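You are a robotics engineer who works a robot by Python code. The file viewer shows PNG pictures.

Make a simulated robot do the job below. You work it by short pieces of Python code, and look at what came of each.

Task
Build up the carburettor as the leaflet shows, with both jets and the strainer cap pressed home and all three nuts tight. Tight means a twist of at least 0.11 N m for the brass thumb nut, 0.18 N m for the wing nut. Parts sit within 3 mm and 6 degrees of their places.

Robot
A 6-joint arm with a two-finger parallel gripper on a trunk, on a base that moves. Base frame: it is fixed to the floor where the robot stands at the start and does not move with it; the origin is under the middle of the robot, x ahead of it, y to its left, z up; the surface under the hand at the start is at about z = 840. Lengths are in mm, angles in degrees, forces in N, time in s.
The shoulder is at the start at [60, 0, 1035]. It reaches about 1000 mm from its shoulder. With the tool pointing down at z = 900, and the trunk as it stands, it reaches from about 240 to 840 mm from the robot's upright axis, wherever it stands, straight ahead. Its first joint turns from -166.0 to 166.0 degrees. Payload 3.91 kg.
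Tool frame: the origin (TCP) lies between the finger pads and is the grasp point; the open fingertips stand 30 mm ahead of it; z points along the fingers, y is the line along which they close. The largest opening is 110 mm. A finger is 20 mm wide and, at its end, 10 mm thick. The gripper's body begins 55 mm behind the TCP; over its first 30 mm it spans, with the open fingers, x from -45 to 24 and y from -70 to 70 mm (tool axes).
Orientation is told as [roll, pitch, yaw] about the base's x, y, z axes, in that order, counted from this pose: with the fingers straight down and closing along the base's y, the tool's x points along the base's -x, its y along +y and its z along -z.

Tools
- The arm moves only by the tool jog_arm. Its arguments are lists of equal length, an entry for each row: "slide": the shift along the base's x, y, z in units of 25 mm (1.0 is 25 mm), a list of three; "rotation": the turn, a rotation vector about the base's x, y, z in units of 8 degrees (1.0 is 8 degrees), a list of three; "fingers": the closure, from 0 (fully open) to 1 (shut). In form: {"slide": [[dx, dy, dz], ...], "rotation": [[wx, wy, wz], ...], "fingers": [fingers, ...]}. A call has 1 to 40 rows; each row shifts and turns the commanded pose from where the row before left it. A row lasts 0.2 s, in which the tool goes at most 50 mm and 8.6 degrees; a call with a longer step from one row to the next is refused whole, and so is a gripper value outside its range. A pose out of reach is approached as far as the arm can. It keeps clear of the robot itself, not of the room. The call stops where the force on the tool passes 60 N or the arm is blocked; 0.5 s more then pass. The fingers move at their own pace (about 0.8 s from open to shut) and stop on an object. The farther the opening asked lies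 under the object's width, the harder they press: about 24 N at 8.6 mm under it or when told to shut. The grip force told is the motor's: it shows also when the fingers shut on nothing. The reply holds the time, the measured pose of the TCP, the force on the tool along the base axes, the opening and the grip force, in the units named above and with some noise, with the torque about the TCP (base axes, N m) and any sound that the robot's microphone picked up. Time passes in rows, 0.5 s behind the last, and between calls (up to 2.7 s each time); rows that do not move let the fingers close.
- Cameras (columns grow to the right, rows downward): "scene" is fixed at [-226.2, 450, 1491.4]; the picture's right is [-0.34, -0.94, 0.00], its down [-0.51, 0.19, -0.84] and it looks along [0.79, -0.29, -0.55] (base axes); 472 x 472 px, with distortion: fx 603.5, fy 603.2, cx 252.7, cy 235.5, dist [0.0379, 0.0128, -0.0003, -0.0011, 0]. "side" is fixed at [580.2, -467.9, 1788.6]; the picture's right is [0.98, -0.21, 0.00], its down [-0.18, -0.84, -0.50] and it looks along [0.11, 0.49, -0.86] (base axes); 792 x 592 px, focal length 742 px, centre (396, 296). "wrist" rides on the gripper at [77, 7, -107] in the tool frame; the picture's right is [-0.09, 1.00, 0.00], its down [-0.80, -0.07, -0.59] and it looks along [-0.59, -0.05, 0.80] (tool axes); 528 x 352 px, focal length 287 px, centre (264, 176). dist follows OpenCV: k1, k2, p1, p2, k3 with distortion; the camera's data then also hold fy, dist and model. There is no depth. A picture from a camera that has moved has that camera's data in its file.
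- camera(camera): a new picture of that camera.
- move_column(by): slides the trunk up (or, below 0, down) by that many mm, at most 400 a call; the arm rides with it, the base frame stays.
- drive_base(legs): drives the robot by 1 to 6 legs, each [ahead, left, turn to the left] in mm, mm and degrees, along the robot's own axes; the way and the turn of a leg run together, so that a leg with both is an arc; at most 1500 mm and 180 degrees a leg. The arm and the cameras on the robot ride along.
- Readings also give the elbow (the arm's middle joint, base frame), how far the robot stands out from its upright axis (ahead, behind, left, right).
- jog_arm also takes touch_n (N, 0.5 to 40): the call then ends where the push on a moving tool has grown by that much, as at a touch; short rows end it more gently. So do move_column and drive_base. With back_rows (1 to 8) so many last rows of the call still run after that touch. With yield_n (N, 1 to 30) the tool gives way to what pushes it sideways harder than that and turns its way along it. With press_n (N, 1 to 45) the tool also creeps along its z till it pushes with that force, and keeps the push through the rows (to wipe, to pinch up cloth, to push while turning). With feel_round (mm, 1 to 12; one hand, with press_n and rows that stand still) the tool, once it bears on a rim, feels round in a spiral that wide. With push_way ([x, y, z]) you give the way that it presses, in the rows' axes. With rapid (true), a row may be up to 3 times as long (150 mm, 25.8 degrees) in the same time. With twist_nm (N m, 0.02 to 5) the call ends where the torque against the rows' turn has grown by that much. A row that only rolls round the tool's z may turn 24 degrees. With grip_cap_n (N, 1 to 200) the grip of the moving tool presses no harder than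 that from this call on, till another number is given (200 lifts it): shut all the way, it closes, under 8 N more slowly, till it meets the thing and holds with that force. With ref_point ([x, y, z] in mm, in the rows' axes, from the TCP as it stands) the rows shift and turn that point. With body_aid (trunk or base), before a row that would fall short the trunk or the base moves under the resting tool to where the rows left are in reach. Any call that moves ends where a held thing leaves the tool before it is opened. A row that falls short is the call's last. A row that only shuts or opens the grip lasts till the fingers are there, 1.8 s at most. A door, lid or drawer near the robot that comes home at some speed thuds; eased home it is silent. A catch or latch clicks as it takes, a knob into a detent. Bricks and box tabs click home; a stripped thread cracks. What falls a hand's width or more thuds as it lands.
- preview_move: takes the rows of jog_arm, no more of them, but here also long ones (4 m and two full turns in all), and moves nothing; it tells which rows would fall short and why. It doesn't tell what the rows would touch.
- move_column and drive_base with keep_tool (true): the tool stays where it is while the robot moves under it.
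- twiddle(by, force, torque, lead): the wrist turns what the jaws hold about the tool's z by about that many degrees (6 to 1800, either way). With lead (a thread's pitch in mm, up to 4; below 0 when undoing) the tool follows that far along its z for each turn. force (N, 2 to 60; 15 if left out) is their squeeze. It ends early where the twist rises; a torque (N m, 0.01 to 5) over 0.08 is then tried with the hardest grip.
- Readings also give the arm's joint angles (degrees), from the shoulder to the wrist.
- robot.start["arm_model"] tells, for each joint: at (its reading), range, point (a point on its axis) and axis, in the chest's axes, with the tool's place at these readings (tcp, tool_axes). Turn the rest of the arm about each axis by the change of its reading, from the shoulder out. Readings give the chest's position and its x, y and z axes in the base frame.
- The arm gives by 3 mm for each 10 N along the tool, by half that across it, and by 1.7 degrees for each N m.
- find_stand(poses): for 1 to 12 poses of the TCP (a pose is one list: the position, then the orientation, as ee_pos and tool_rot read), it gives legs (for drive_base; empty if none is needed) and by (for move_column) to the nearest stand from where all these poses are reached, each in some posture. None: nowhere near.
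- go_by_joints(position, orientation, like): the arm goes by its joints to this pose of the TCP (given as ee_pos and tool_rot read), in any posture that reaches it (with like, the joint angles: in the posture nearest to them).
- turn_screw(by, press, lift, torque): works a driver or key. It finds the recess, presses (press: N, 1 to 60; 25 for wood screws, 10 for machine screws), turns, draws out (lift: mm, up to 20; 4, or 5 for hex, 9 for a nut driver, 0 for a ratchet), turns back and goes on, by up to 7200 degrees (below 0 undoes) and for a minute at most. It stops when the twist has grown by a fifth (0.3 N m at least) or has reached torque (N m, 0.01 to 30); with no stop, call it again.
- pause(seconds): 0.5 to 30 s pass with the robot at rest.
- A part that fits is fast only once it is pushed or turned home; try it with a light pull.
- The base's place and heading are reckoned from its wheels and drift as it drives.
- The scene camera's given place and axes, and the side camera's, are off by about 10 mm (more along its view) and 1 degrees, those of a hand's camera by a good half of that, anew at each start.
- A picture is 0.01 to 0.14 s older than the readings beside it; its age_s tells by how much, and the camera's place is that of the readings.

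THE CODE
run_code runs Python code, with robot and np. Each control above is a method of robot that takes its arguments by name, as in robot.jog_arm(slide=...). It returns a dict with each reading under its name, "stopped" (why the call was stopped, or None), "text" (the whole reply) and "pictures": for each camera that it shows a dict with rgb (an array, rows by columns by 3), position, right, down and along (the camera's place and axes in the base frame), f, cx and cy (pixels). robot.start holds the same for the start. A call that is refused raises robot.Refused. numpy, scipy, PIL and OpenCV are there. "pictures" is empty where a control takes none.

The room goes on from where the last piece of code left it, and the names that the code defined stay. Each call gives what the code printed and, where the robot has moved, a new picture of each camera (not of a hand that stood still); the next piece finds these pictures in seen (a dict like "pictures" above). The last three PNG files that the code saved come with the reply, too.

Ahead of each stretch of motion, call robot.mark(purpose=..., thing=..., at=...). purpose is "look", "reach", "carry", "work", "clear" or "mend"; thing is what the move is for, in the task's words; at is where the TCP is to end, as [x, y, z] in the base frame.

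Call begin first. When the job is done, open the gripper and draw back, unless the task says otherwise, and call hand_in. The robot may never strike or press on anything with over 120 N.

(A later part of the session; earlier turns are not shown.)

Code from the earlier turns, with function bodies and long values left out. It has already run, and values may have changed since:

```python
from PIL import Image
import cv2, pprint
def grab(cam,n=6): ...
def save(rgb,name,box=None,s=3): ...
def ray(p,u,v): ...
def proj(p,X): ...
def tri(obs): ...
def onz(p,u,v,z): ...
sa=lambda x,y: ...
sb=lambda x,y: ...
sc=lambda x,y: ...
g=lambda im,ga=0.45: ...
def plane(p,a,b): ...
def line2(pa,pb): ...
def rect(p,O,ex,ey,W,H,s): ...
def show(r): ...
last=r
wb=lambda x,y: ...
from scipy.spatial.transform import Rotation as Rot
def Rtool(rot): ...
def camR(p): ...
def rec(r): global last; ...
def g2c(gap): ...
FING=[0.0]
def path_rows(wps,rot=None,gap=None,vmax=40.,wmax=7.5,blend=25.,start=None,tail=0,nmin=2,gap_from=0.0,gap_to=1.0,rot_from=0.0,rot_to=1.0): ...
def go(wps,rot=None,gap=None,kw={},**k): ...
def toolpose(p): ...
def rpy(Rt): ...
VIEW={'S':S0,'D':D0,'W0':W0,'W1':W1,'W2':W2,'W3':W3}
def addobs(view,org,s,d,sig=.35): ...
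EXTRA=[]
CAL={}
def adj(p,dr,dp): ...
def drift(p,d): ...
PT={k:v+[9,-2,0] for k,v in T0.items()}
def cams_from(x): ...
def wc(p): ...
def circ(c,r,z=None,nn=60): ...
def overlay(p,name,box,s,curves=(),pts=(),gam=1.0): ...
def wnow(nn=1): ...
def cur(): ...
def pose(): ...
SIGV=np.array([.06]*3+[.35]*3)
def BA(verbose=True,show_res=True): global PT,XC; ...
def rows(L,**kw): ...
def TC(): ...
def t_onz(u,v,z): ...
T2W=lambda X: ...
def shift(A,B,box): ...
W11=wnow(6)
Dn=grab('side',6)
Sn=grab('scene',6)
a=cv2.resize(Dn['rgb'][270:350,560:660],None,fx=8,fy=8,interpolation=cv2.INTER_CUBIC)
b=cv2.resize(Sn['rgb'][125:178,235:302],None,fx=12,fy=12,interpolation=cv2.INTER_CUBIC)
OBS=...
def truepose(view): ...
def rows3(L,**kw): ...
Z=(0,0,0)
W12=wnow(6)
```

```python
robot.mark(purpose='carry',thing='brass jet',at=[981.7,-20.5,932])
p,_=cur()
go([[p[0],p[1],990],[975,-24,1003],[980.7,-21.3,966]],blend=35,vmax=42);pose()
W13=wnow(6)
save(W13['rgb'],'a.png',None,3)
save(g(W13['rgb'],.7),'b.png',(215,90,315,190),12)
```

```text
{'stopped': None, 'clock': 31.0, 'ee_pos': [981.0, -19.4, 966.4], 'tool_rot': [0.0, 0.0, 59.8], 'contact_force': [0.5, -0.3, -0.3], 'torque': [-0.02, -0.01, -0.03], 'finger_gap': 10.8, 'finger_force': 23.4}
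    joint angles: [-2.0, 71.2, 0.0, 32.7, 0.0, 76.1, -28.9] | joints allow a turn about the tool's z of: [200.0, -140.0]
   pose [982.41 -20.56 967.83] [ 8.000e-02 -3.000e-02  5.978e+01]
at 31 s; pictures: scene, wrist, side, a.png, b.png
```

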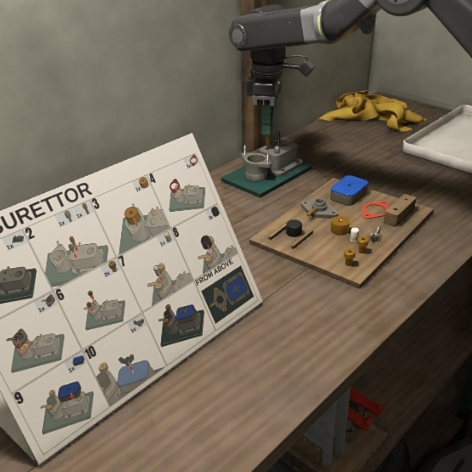

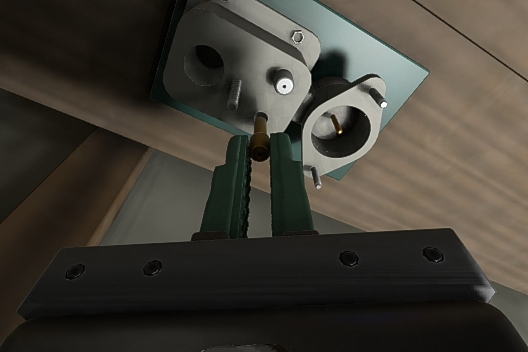

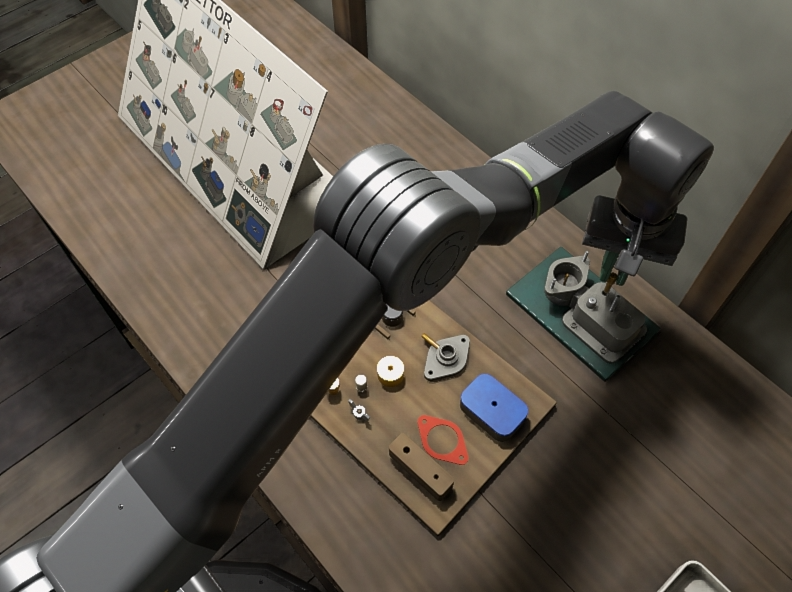

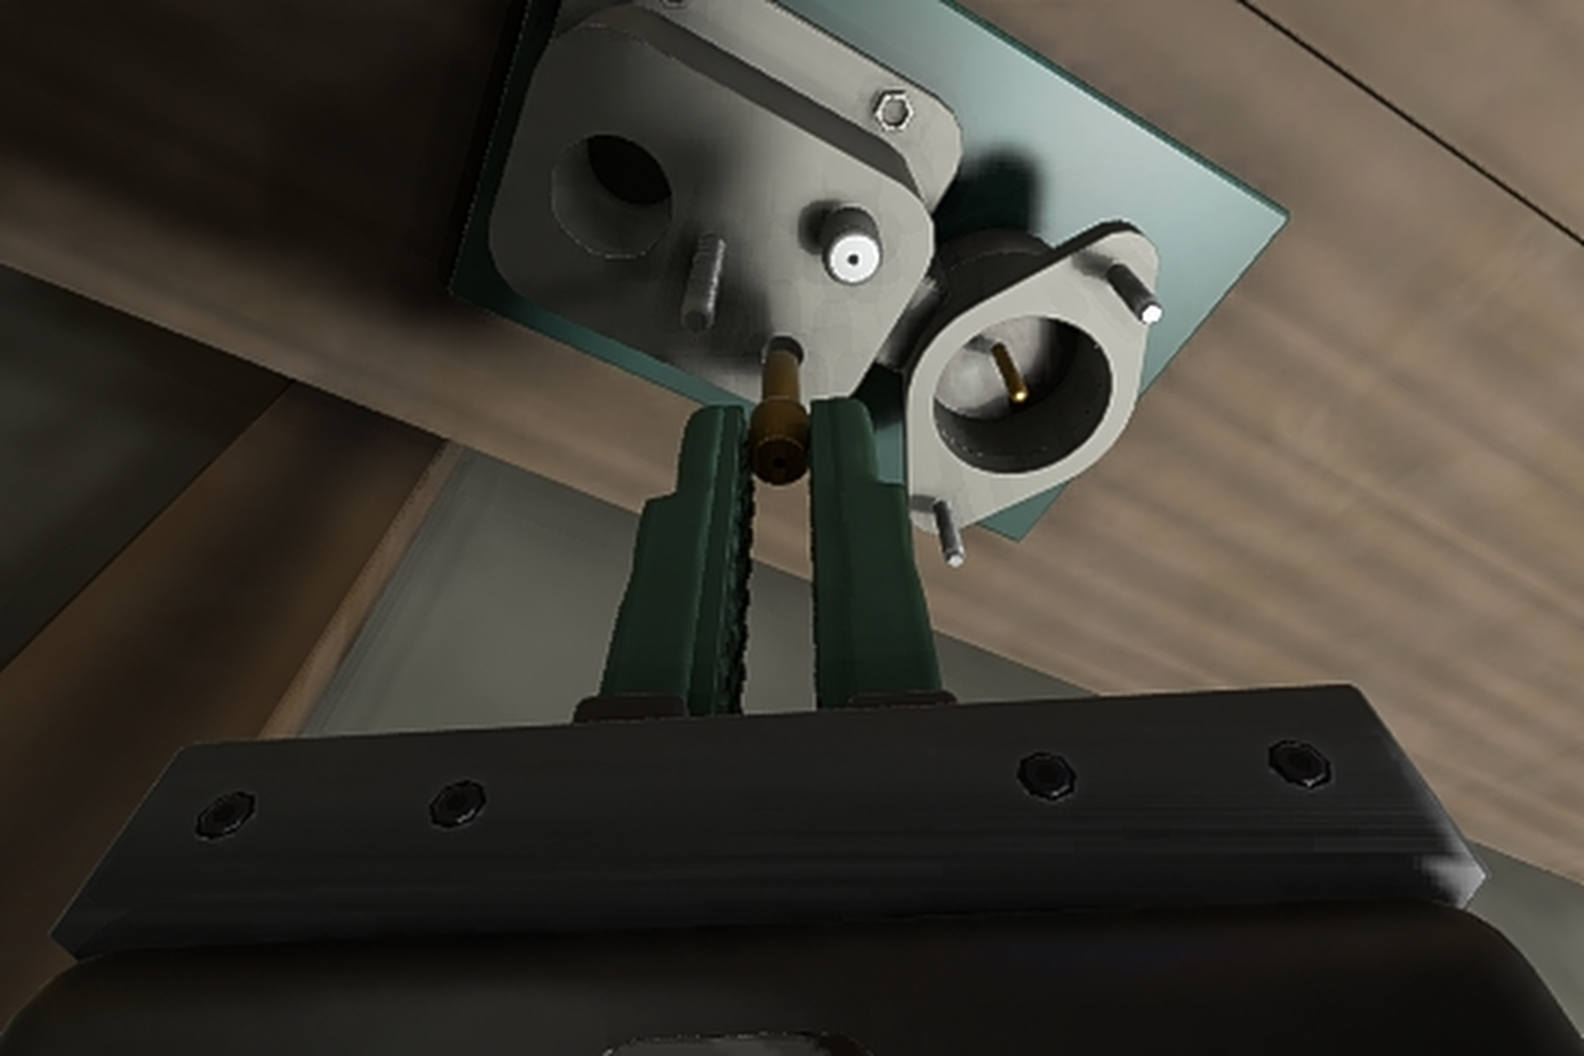

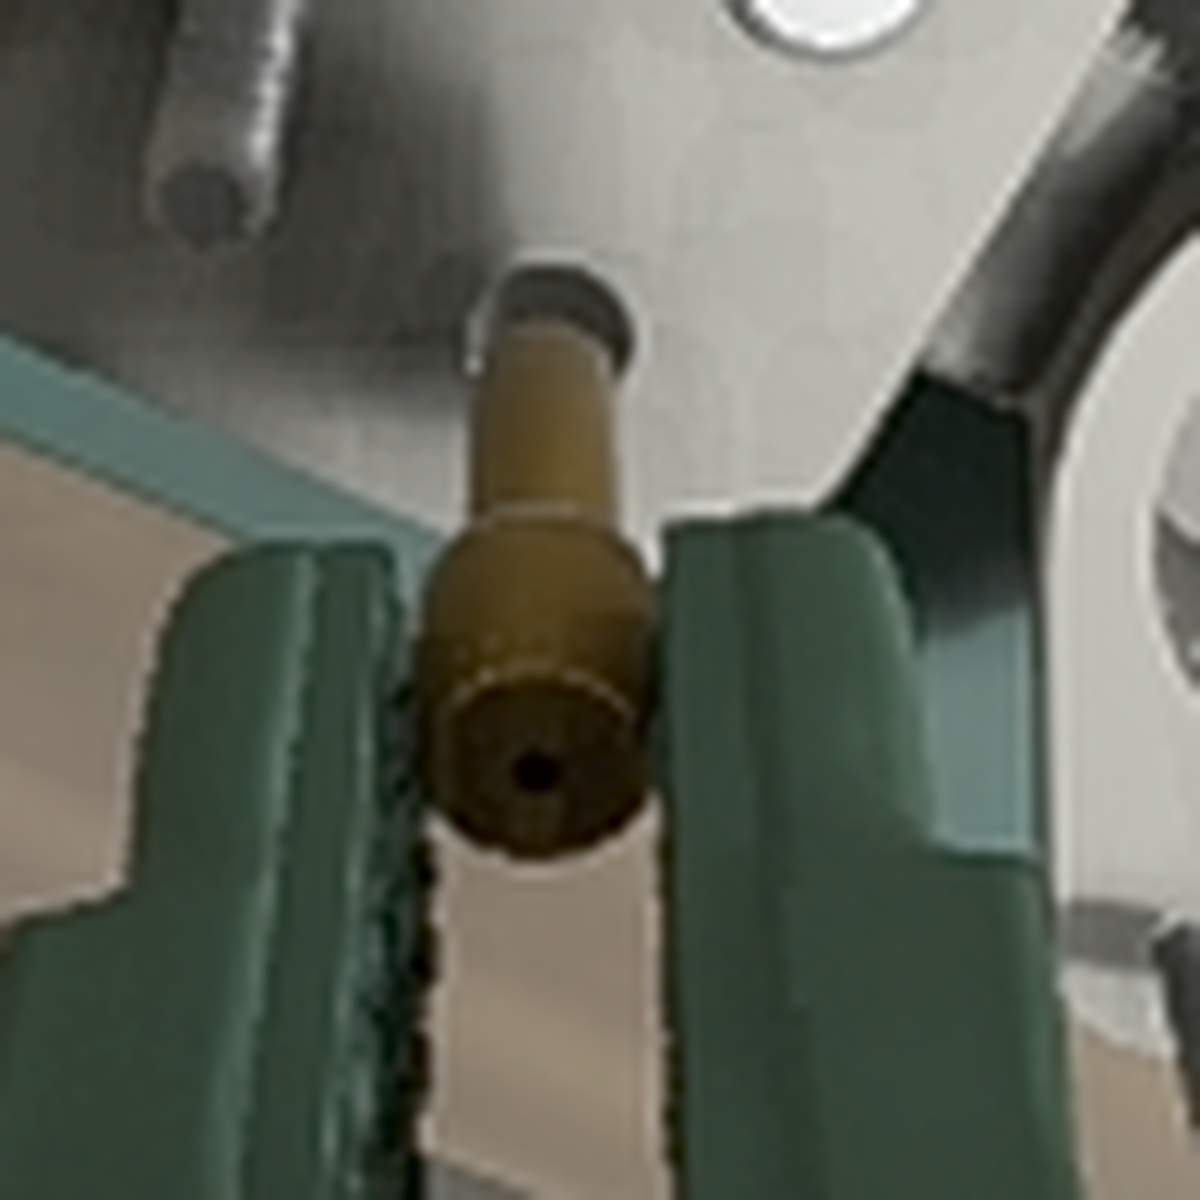

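```python
VIEW['W13']=W13
save(g(W13['rgb'],.8),'a.png',(265,20,445,200),7)
save(g(W13['rgb'],.6),'b.png',(170,30,300,130),9)
```

```text
at 31 s; pictures: a.png, b.png
```

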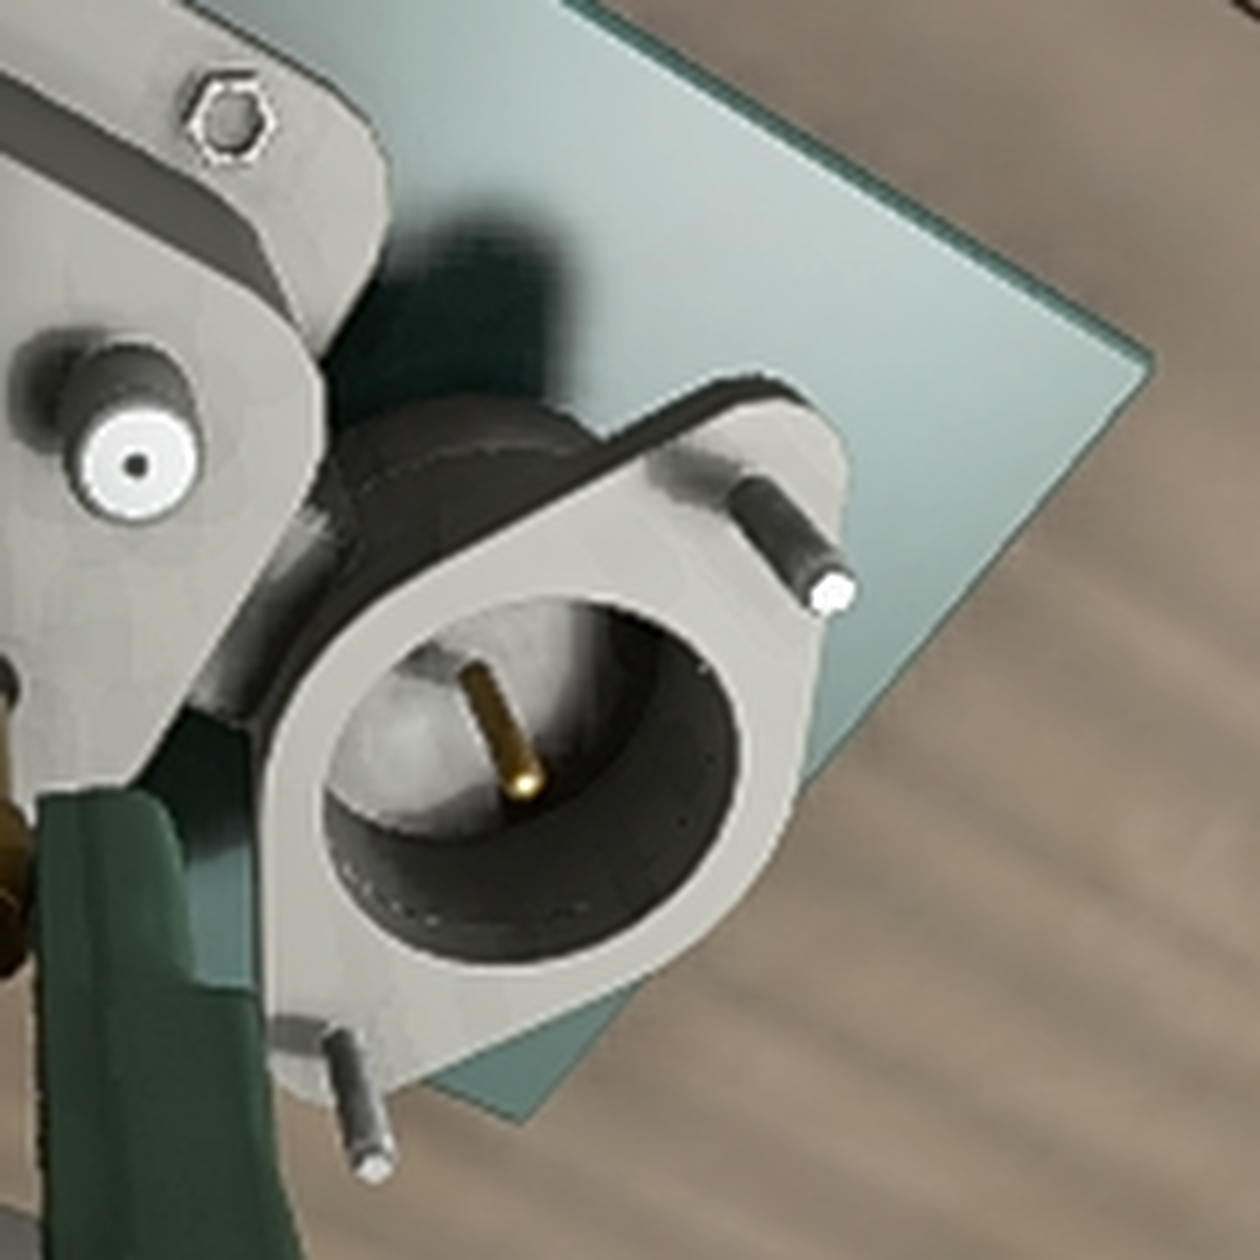

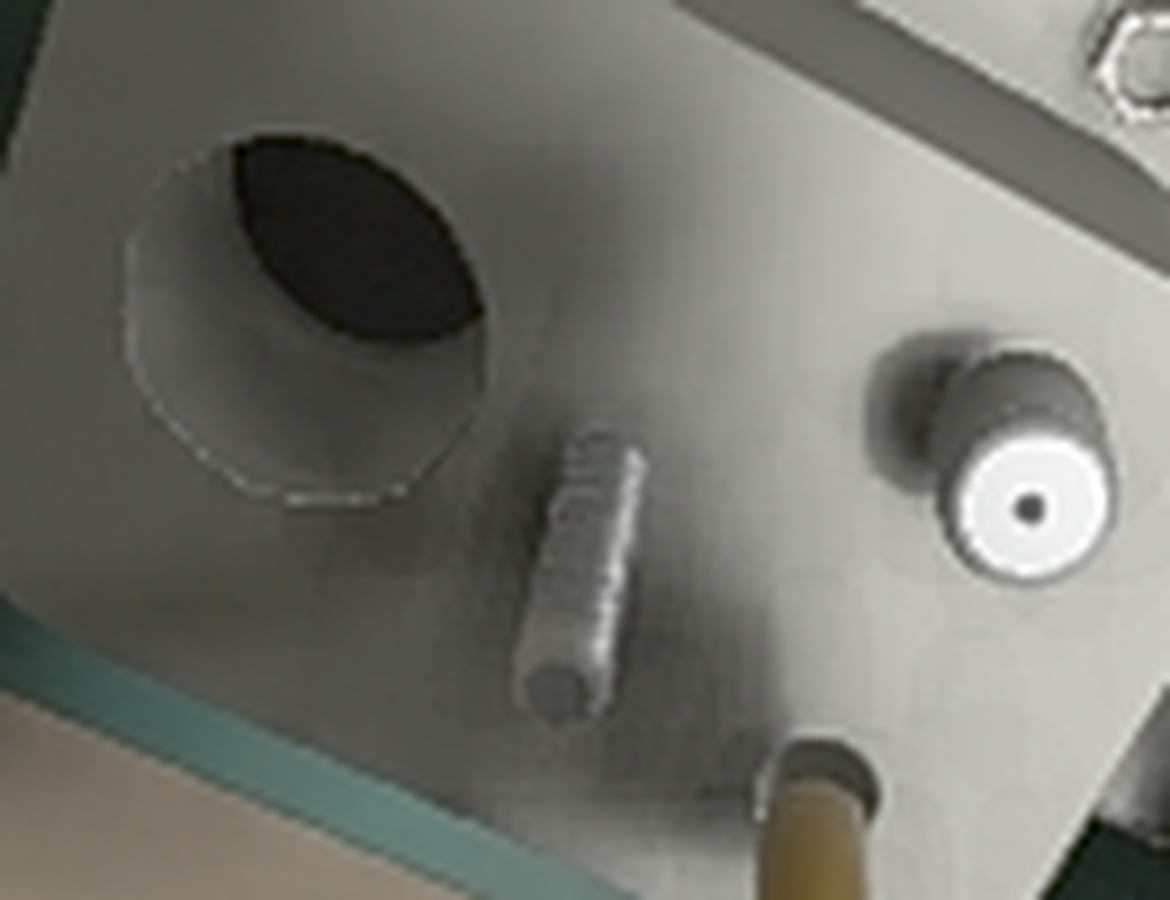

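```python
addobs('W13',(265,20),7,{'studNtop':(831,593),'studFtop':(373,1166),'pintop':(523,781),'bolt1':(230,122),'pl1':(1151,372),'pl2':(524,1124),'jetSin':(135,465)},.25)
addobs('W13',(170,30),9,{'studtop':(556,694),'venturi':(308,321)},.3)
addobs('W13',(215,90),12,{'holeBig':(556,341)},.3)
OBS+=[('D','jetSin',560+261/8,270+242/8,.3)]
BA(['holeSm','jetSin','holeBig','studNtop','studFtop','pintop','studtop','venturi','pl1','pl2','pl3'])
p,Rt=truepose('W13');print(p.round(2),rpy(Rt).round(2))
ztop=913.37-PT['jetB'][2]
top=t_onz(215+537/12,90+772/12,ztop);print('jet top in tool',top.round(2))
dz=p[2]-PT['holeBig'][2]
print('axis at deck',T2W([top[0],top[1],dz]).round(2),'hole',PT['holeBig'].round(2))
c=[circ(top,5.5,ztop+1),circ(top,5.5,ztop+14),circ(top,3.5,ztop+14+25),circ(top,3.5,dz)]
overlay(CAL['W13'],'a.png',(235,100,285,175),16,[T2W(x) for x in c]+[circ(PT['holeBig'],4.3)],gam=.6)
```

```text
mount [-0.24  0.48 -0.43  0.74 -2.34 -8.77] [0.09 0.07 0.08 0.23 0.56 0.73] drift [ 6.62 -5.2  -0.37 -0.6   0.18  0.07] fing [-0.79  0.95 -2.04 -0.02] cost 72.9 n 276
  res D pl1 [ 0.  -1.3]
  res W1 pl1 [-1.4  0.2]
holeSm [955.3 -34.9 899.2] [0.6 0.3 0.6]
jetSin [955.5 -34.5 912.2] [0.6 0.7 1.7]
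holeBig [981.8 -20.5 899.2] [0.6 0.4 0.7]
studNtop [912.7   4.5 920.6] [0.5 0.3 0.7]
studFtop [972.8  37.3 920.3] [0.6 0.4 0.7]
pintop [942.6  20.9 896.1] [0.5 0.4 0.8]
studtop [980.4 -49.1 936.9] [0.6 0.5 1.2]
venturi [990.4 -68.5 899.2] [0.6 0.4 0.7]
pl1 [865.2  40.9 851.7] [0.5 0.4 0.7]
pl2 [969.   97.3 851.8] [0.6 0.5 0.8]
pl3 [ 954.4 -125.6  851.7] [0.6 0.5 0.8]
[981.93 -21.02 967.47] [ 0.07  0.   59.78]
jet top in tool [ 1.83 -0.09 19.42]
axis at deck [981.   -22.6  899.18] hole [981.79 -20.51 899.18]
at 31 s; pictures: a.png
```

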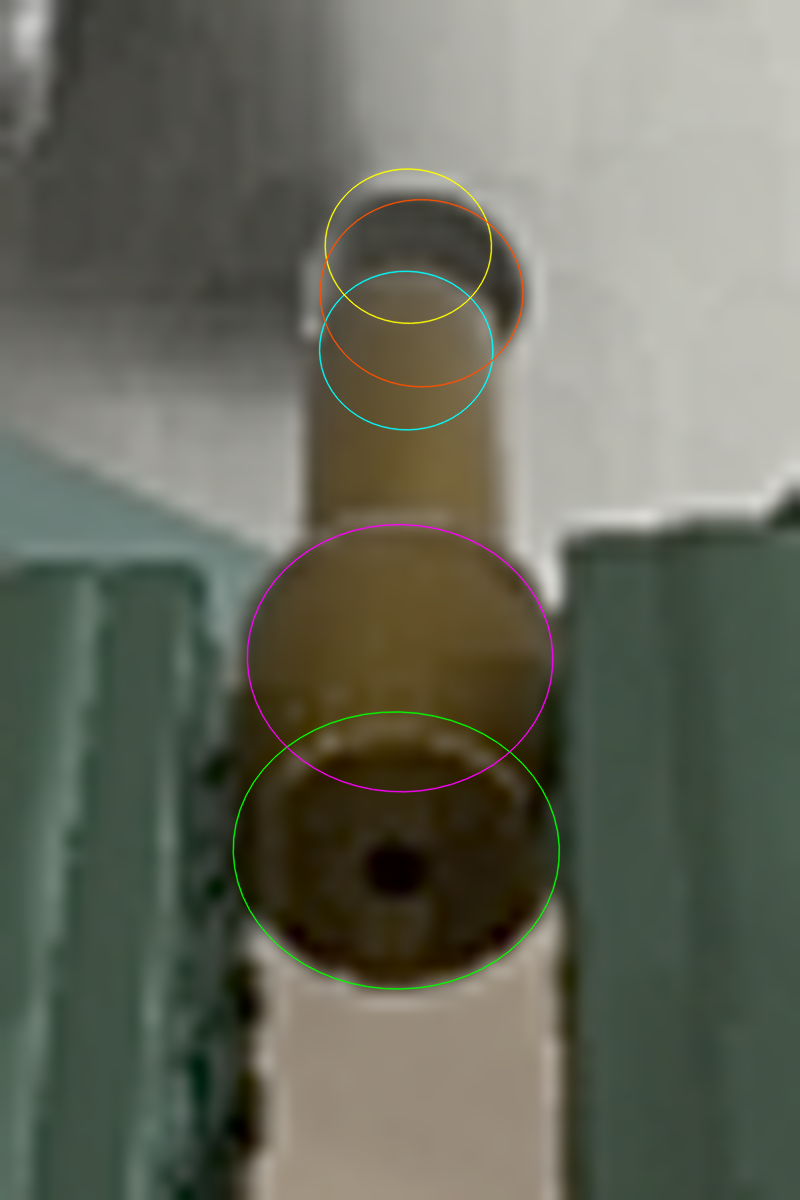

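```python
def patches(p,names,fn='a.png',h=12,s=14,gam=.7,cols=4,cam=None):
    """show predicted feature patches; returns origins"""
    w=cam or wc(p);ims=[];org={}
    for k in names:
        u,v=proj(w,PT[k] if isinstance(k,str) else k)[0];x0,y0=int(round(u))-h,int(round(v))-h
        im=cv2.copyMakeBorder(p['rgb'],60,60,60,60,cv2.BORDER_CONSTANT)[y0+60:y0+60+2*h,x0+60:x0+60+2*h]
        if im.shape[:2]!=(2*h,2*h): im=np.zeros((2*h,2*h,3),np.uint8)
        im=cv2.resize(g(im,gam),None,fx=s,fy=s,interpolation=cv2.INTER_CUBIC).copy()
        cv2.drawMarker(im,(int(round((u-x0)*s)),int(round((v-y0)*s))),(255,0,0),cv2.MARKER_CROSS,9,1)
        cv2.putText(im,str(k),(4,16),cv2.FONT_HERSHEY_SIMPLEX,.55,(0,255,0),1);ims.append(im)
        i=len(ims)-1;org[k]=(x0-(i%cols)*2*h,y0-(i//cols)*2*h)
    while len(ims)%cols:ims.append(np.zeros_like(ims[0]))
    Image.fromarray(np.vstack([np.hstack(ims[i:i+cols]) for i in range(0,len(ims),cols)])).save(fn)
    global PORG,PS;PORG=org;PS=s
def pick(view,d,sig=.25):
    for k,(x,y) in d.items():OBS.append((view,k,PORG[k][0]+x/PS,PORG[k][1]+y/PS,sig))
VIEW['W12']=W12
patches(W12,['blkhole','gask2','gask1','wing','strainer','nutB','nutA','jetB'])
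```

```text
at 31 s; pictures: a.png
```

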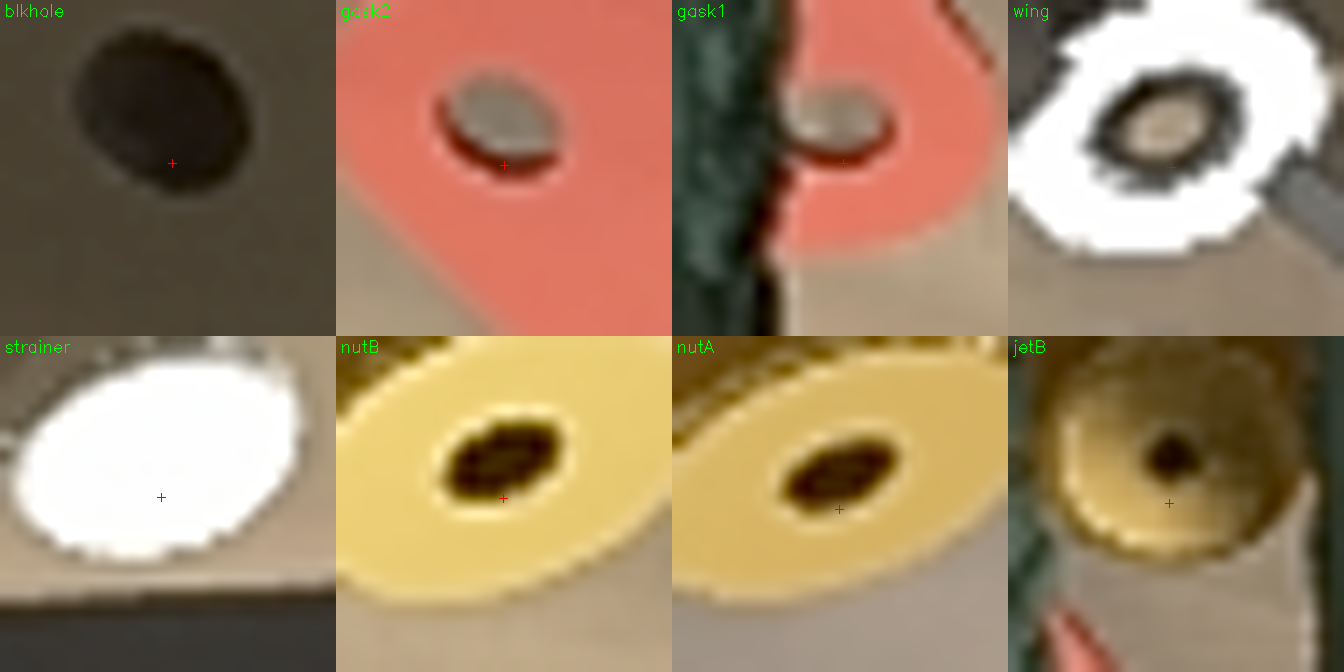

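```python
pick('W12',{'blkhole':(163,112),'gask2':(499,127),'gask1':(838,126),'wing':(1167,128),'strainer':(157,460),'nutB':(503,461),'nutA':(839,477)})
SIGV[3:]=.8;SIGV[:3]=.08
BA(['jetB','holeBig'])
for v in ('W3','W4','W6','W7','W8','W10','W11','W12','W13'):
    p,Rt=truepose(v);print(v,p.round(2),rpy(Rt).round(2),'read',(toolpose(VIEW[v])[0]-p).round(2))
p12,R12=truepose('W12');jt=R12.T@(PT['jetB']-p12);print('jet in tool',jt.round(2))
p,Rt=truepose('W13')
top=t_onz(215+537/12,90+772/12,jt[2]);print('jet top in tool',top.round(2))
dz=p[2]-PT['holeBig'][2]
off=PT['holeBig']-T2W([top[0],top[1],dz]);print('offset',off.round(2),dz)
```

```text
mount [-0.21  0.48 -0.46  0.74 -2.08 -8.76] [0.09 0.08 0.08 0.26 0.59 0.74] drift [ 6.3  -5.02 -0.37 -0.52  0.08  0.06] fing [-0.82  0.89 -2.36 -0.02] cost 72.3 n 290
  res D pl1 [ 0.  -1.3]
  res W1 pl1 [-1.4  0.2]
jetB [ 662.8 -170.5  894. ] [0.5 0.4 0.7]
holeBig [981.9 -20.5 899.1] [0.6 0.5 0.7]
W3 [ 690.43 -216.06  966.65] [-0.2  -0.19 -0.12] read [-0.2   0.26 -1.07]
W4 [ 691.05 -212.9   909.84] [0.14 0.08 0.18] read [-0.17 -0.15  0.44]
W6 [956.2  -33.31 972.53] [0.02 0.07 0.19] read [-0.16 -0.31  0.5 ]
W7 [954.03 -34.86 953.4 ] [0.05 0.05 0.24] read [ 0.04 -0.32  0.25]
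W8 [955.41 -35.03 945.8 ] [0.03 0.06 0.21] read [-0.23  0.28 -0.01]
W10 [956.37 -34.75 928.28] [ 0.03 -0.21  0.14] read [ 0.8  -0.15  0.48]
W11 [ 660.27 -172.37  942.71] [ 0.24  0.37 59.78] read [-0.27  0.58 -0.24]
W12 [ 662.87 -169.46  914.3 ] [ 0.24 -0.11 59.77] read [-0.69 -1.17 -0.93]
W13 [981.92 -21.12 967.38] [7.000e-02 2.000e-02 5.978e+01] read [0.49 0.56 0.46]
jet in tool [ 0.99 -0.59 20.34]
jet top in tool [ 1.04 -0.17 20.34]
offset [ 0.42  1.56 -0.  ] 68.25190033988645
at 31 s; pictures: none, as the robot has not moved
```

```python
rows([(.4,1.6,-3,0,None),(0,0,-3,0,None),(0,0,-2,0,None),(0,0,-2,0,None),(0,0,-2,0,None)]+[(0,0,-3,0,None)]*7,touch_n=5);pose()
W14=wnow(4)
save(g(W14['rgb'],.6),'b.png',(225,100,295,175),14)
```

```text
{'stopped': None, 'clock': 33.8, 'ee_pos': [982.4, -17.3, 935.3], 'tool_rot': [0.0, 0.0, 59.8], 'contact_force': [0.0, 0.7, 3.0], 'torque': [0.01, 0.02, -0.02], 'finger_gap': 10.8, 'finger_force': 24.2}
    joint angles: [-2.0, 73.9, 0.0, 32.6, 0.0, 73.5, -28.9] | joints allow a turn about the tool's z of: [200.0, -140.0]
   pose [981.69 -19.35 934.59] [ 0.13 -0.   59.79]
at 34 s; pictures: scene, wrist, side, b.png
```

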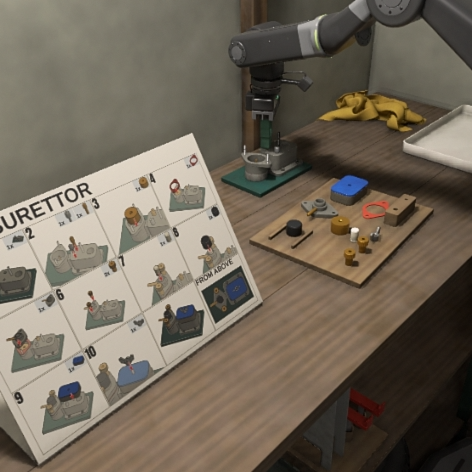

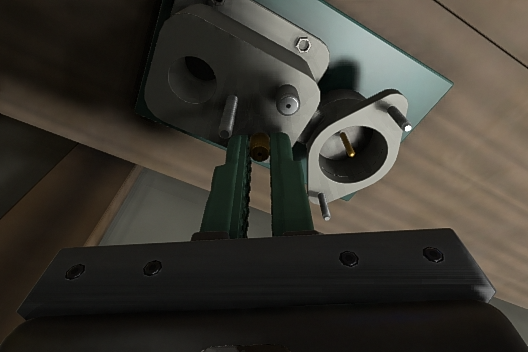

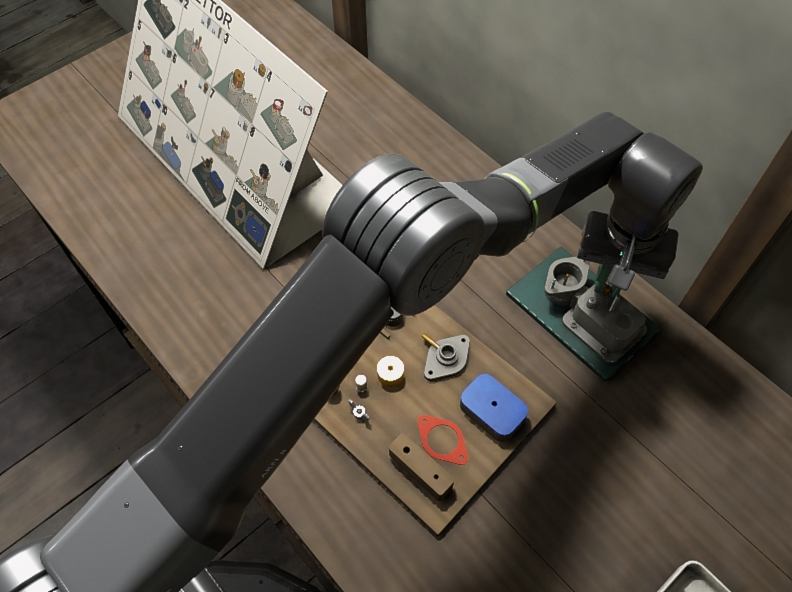

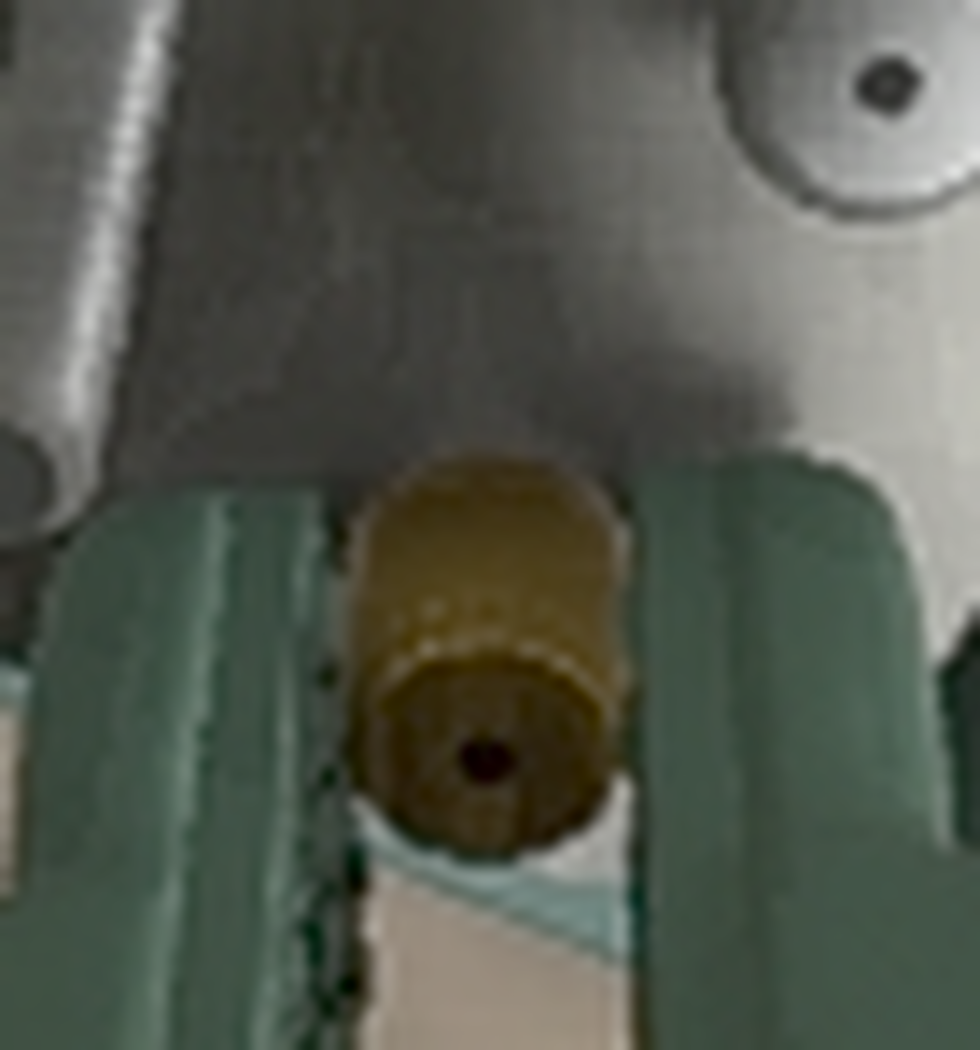

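```python
robot.mark(purpose='work',thing='brass jet',at=[982,-19.5,932])
rows([(0,0,0,0,None)]*6,press_n=17);pose()
W15=wnow(4)
save(g(W15['rgb'],.6),'b.png',(225,100,295,175),14)
```

```text
{'stopped': None, 'clock': 35.1, 'ee_pos': [982.8, -18.3, 929.1], 'tool_rot': [0.0, 0.1, 59.8], 'contact_force': [-2.6, -0.6, 14.4], 'torque': [0.01, 0.05, -0.03], 'finger_gap': 11.0, 'finger_force': 23.9}
    mean force: [-1.61, 0.04, 11.66] | joint angles: [-2.0, 74.4, 0.0, 32.3, -0.1, 73.3, -28.9] | joints allow a turn about the tool's z of: [200.0, -140.0] | heard: snap
   pose [980.57 -18.48 930.29] [4.000e-02 8.000e-02 5.978e+01]
at 35 s; pictures: scene, wrist, side, b.png
```

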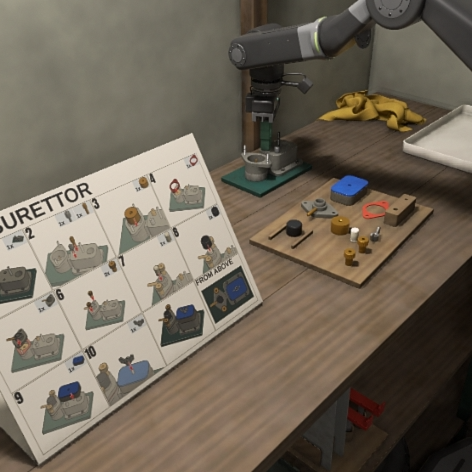

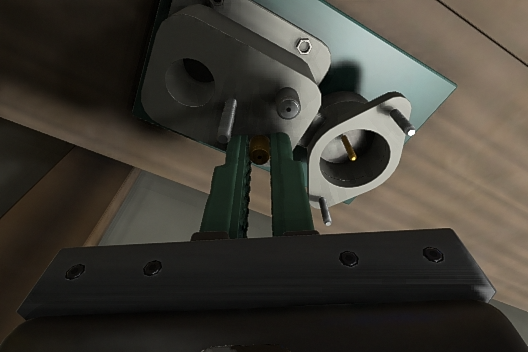

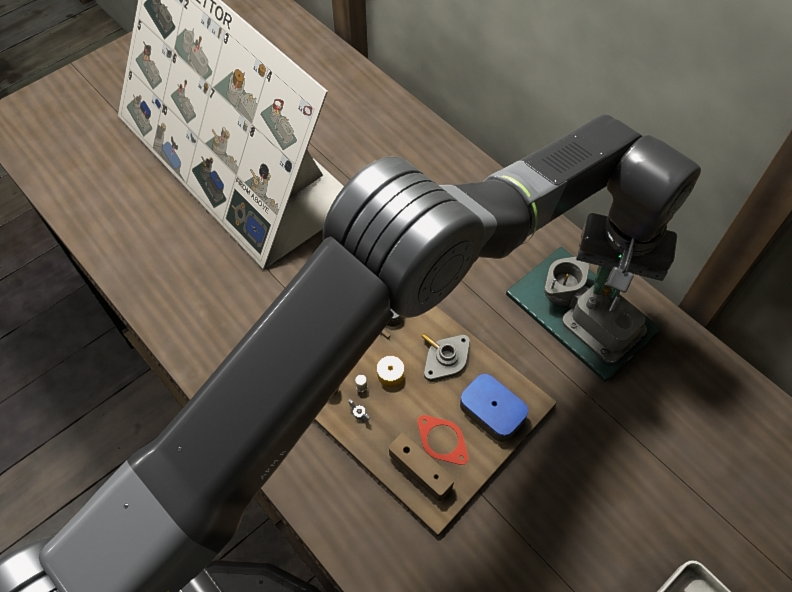

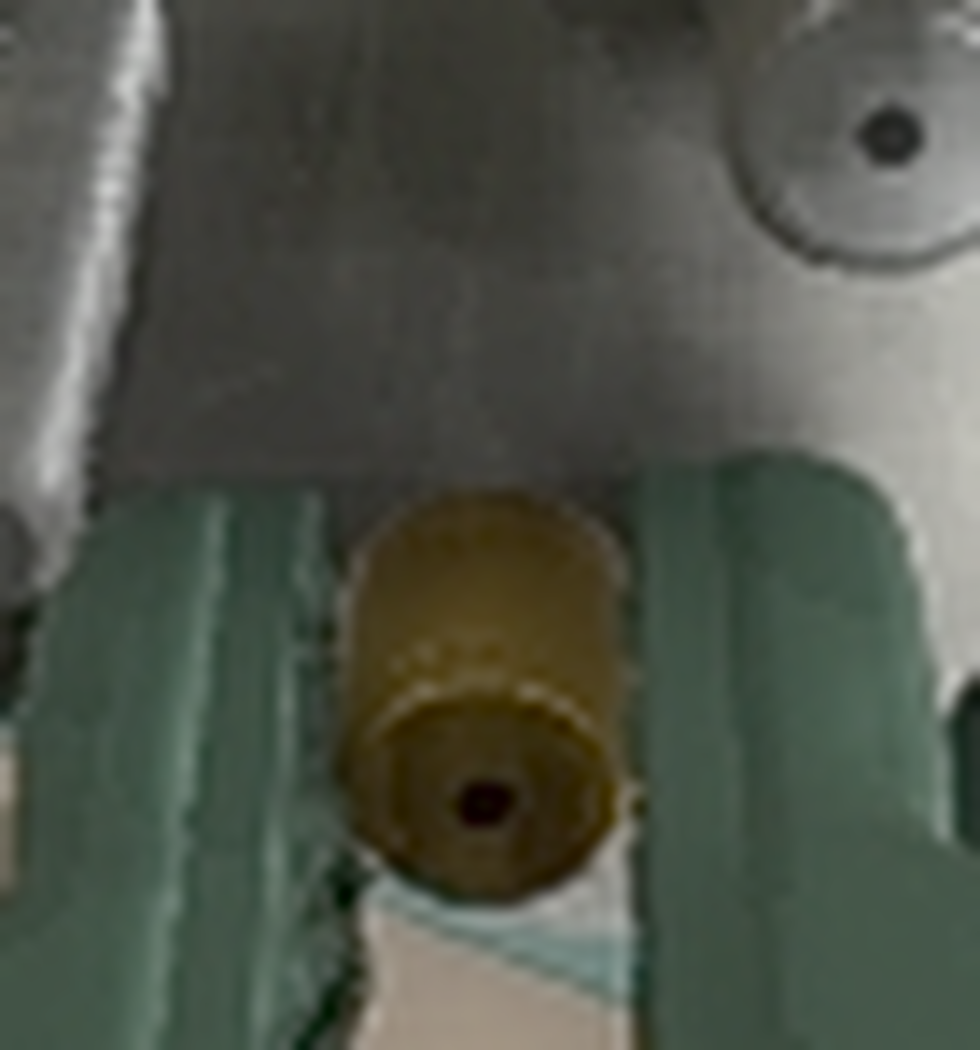

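```python
rows([(0,0,4.5,0,None),(0,0,2.9,0,None),(0,0,0,0,None),(0,0,0,0,None),(0,0,0,0,None),(0,0,0,0,None)]);pose()
```

```text
{'stopped': None, 'clock': 36.4, 'ee_pos': [982.9, -18.3, 929.1], 'tool_rot': [0.2, 0.1, 59.7], 'contact_force': [-1.6, 1.6, 2.1], 'torque': [0.02, 0.06, 0.01], 'finger_gap': 10.7, 'finger_force': 23.8}
    mean force: [-2.34, 0.42, 2.45] | joint angles: [-2.0, 74.3, 0.0, 32.5, 0.0, 73.3, -28.9] | joints allow a turn about the tool's z of: [200.0, -140.0]
   pose [982.34 -17.92 929.75] [1.800e-01 2.000e-02 5.983e+01]
at 36 s; pictures: scene, wrist, side
```

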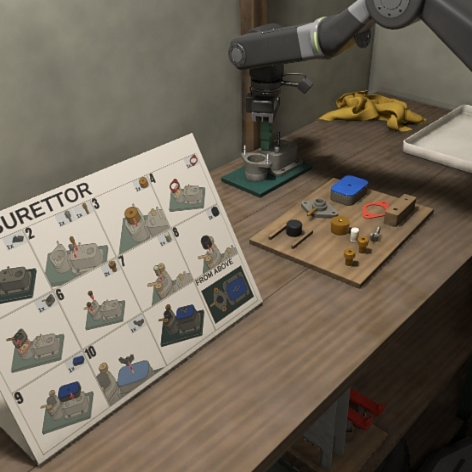

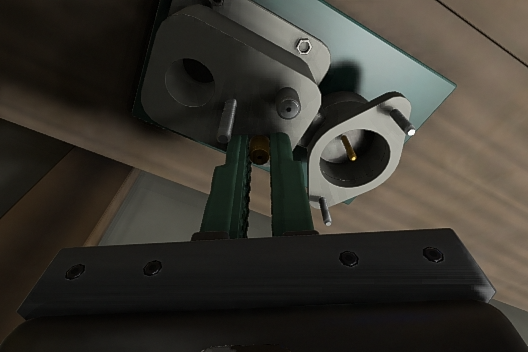

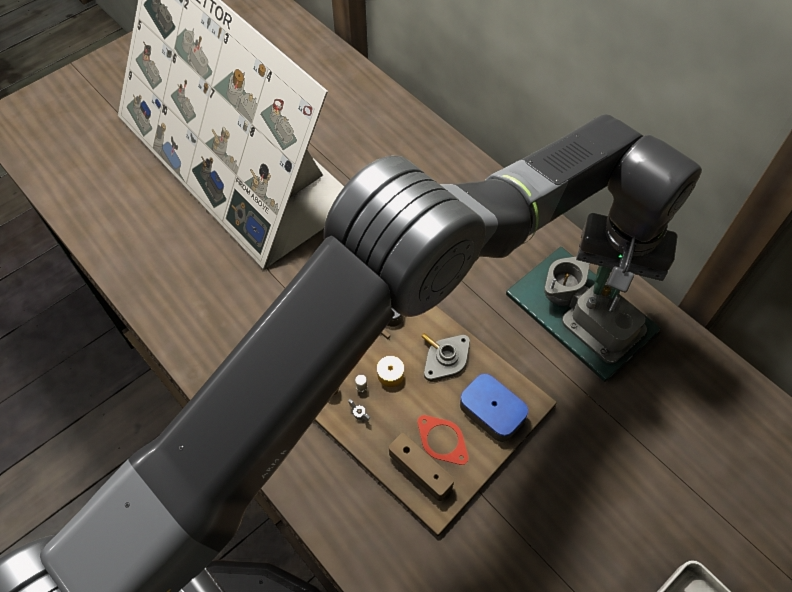

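```python
rows([(-.3,0,2.5,0,None),(0,0,0,0,None),(0,0,0,0,None),(0,0,0,0,None),(0,0,0,0,None)]);pose()
```

```text
{'stopped': None, 'clock': 37.5, 'ee_pos': [982.9, -18.3, 929.1], 'tool_rot': [0.2, 0.1, 59.7], 'contact_force': [-2.1, 0.0, -5.6], 'torque': [0.03, 0.01, 0.01], 'finger_gap': 10.7, 'finger_force': 23.7}
    mean force: [-2.07, 1.5, -4.62] | joint angles: [-2.0, 74.1, 0.0, 32.8, 0.1, 73.2, -28.9] | joints allow a turn about the tool's z of: [200.0, -140.0]
   pose [982.42 -17.89 929.75] [2.000e-01 2.000e-02 5.982e+01]
at 38 s; pictures: scene, wrist, side
```

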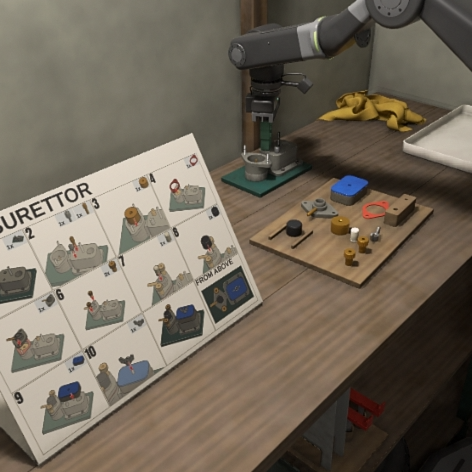

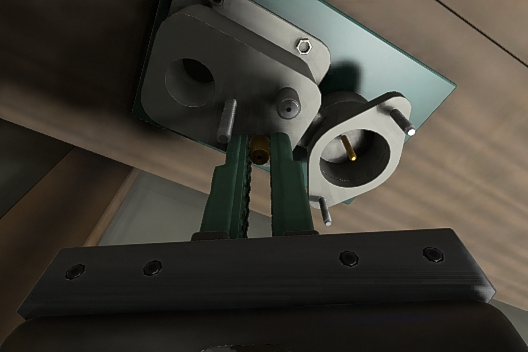

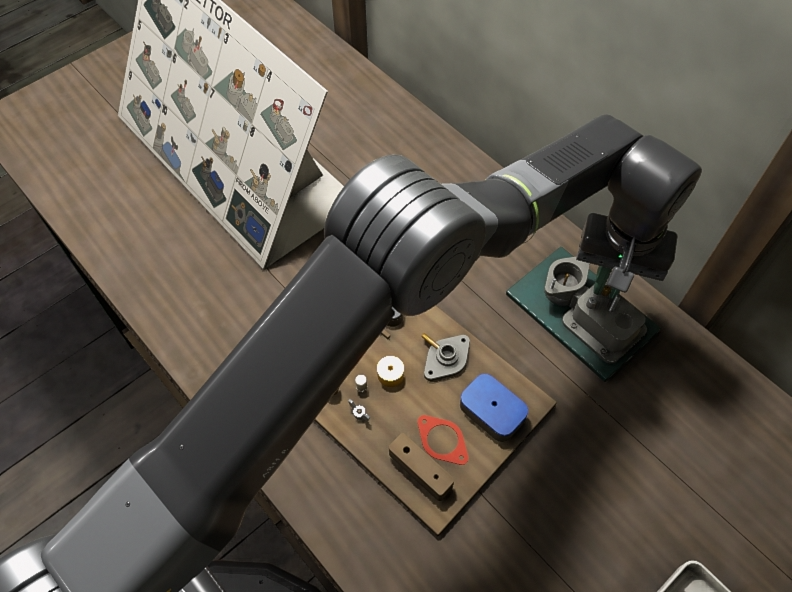

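```python
rows([(0,0,-2.6,0,None),(0,0,0,0,None),(0,0,0,0,None),(0,0,0,0,None)]);pose()
```

```text
{'stopped': None, 'clock': 38.4, 'ee_pos': [982.8, -18.3, 929.1], 'tool_rot': [0.1, 0.1, 59.7], 'contact_force': [-0.3, 0.2, -0.7], 'torque': [0.02, 0.02, 0.0], 'finger_gap': 10.7, 'finger_force': 23.6}
    mean force: [0.43, 1.09, -1.35] | joint angles: [-2.0, 74.1, 0.0, 32.9, 0.0, 73.0, -28.8] | joints allow a turn about the tool's z of: [200.0, -140.0]
   pose [982.8  -18.62 929.65] [ 0.13  0.1  59.77]
at 38 s; pictures: scene, wrist, side
```

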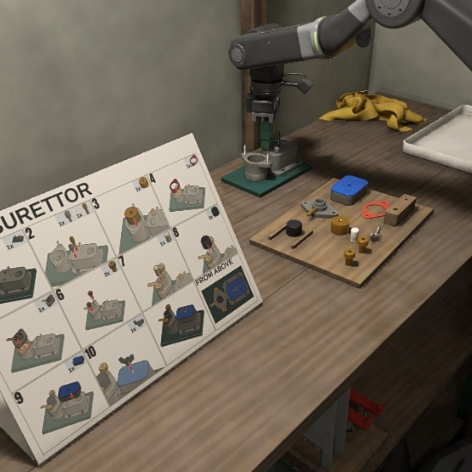

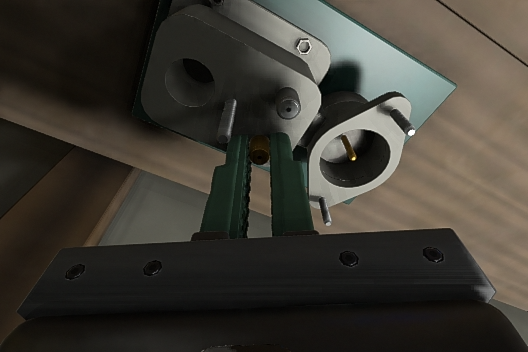

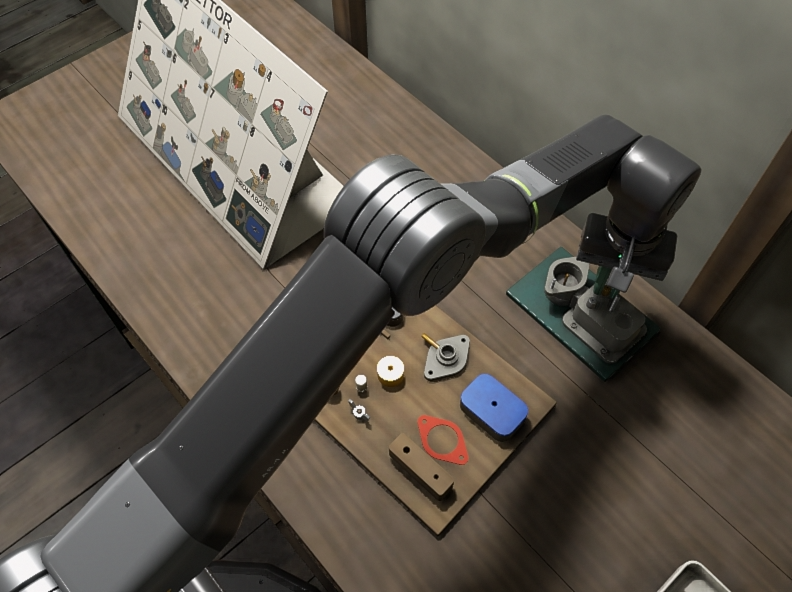

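```python
def cur():
    p,Rt=toolpose(wnow());r=rpy(Rt)
    e=np.array(last['ee_pos'],float)
    return 0.6*p+0.4*e, r
def yawrot(y):
    """keep the commanded tilt: rotate about z only"""
    r=cur()[1];return (Rot.from_euler('z',y-r[2],degrees=True)*Rot.from_euler('xyz',r,degrees=True)).as_euler('xyz',degrees=True)
robot.mark(purpose='clear',thing='brass jet',at=[982,-19,975])
rows([(0,0,-.6,0,g2c(21))]);p,_=pose()
robot.mark(purpose='mend',thing='silver jet',at=[955.4,-34.8,932])
go([[p[0],p[1],982],[955.4,-34.8,982],[955.4,-34.8,950]],rot=yawrot(15),blend=14,vmax=20,rot_from=.2,rot_to=.85);pose()
W16=wnow(6);VIEW['W16']=W16
save(W16['rgb'],'b.png',None,2)
patches(W16,['jetSin','studNtop','studFtop','pintop','bolt1','bolt2','studtop','pl2'])
```

```text
{'stopped': None, 'clock': 39.2, 'ee_pos': [983.3, -18.5, 928.9], 'tool_rot': [0.2, 0.1, 59.7], 'contact_force': [-0.5, 0.4, -0.6], 'torque': [-0.02, 0.0, -0.02], 'finger_gap': 20.7, 'finger_force': 0.1}
    joint angles: [-2.0, 74.3, 0.0, 32.6, 0.0, 73.2, -28.9] | joints allow a turn about the tool's z of: [200.0, -140.0]
   pose [982.99 -19.45 929.08] [ 0.1   0.06 59.79]
{'stopped': None, 'clock': 41.9, 'ee_pos': [954.0, -33.6, 949.3], 'tool_rot': [0.0, 0.3, 15.2], 'contact_force': [0.2, 0.0, -0.4], 'torque': [-0.01, -0.02, -0.01], 'finger_gap': 20.7, 'finger_force': 0.1}
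    joint angles: [-2.1, 68.0, 0.0, 42.9, 0.0, 69.4, 15.9] | joints allow a turn about the tool's z of: [150.0, -180.0]
   pose [953.39 -33.6  949.62] [-0.04  0.27 15.18]
at 42 s; pictures: scene, wrist, side, b.png, a.png
```

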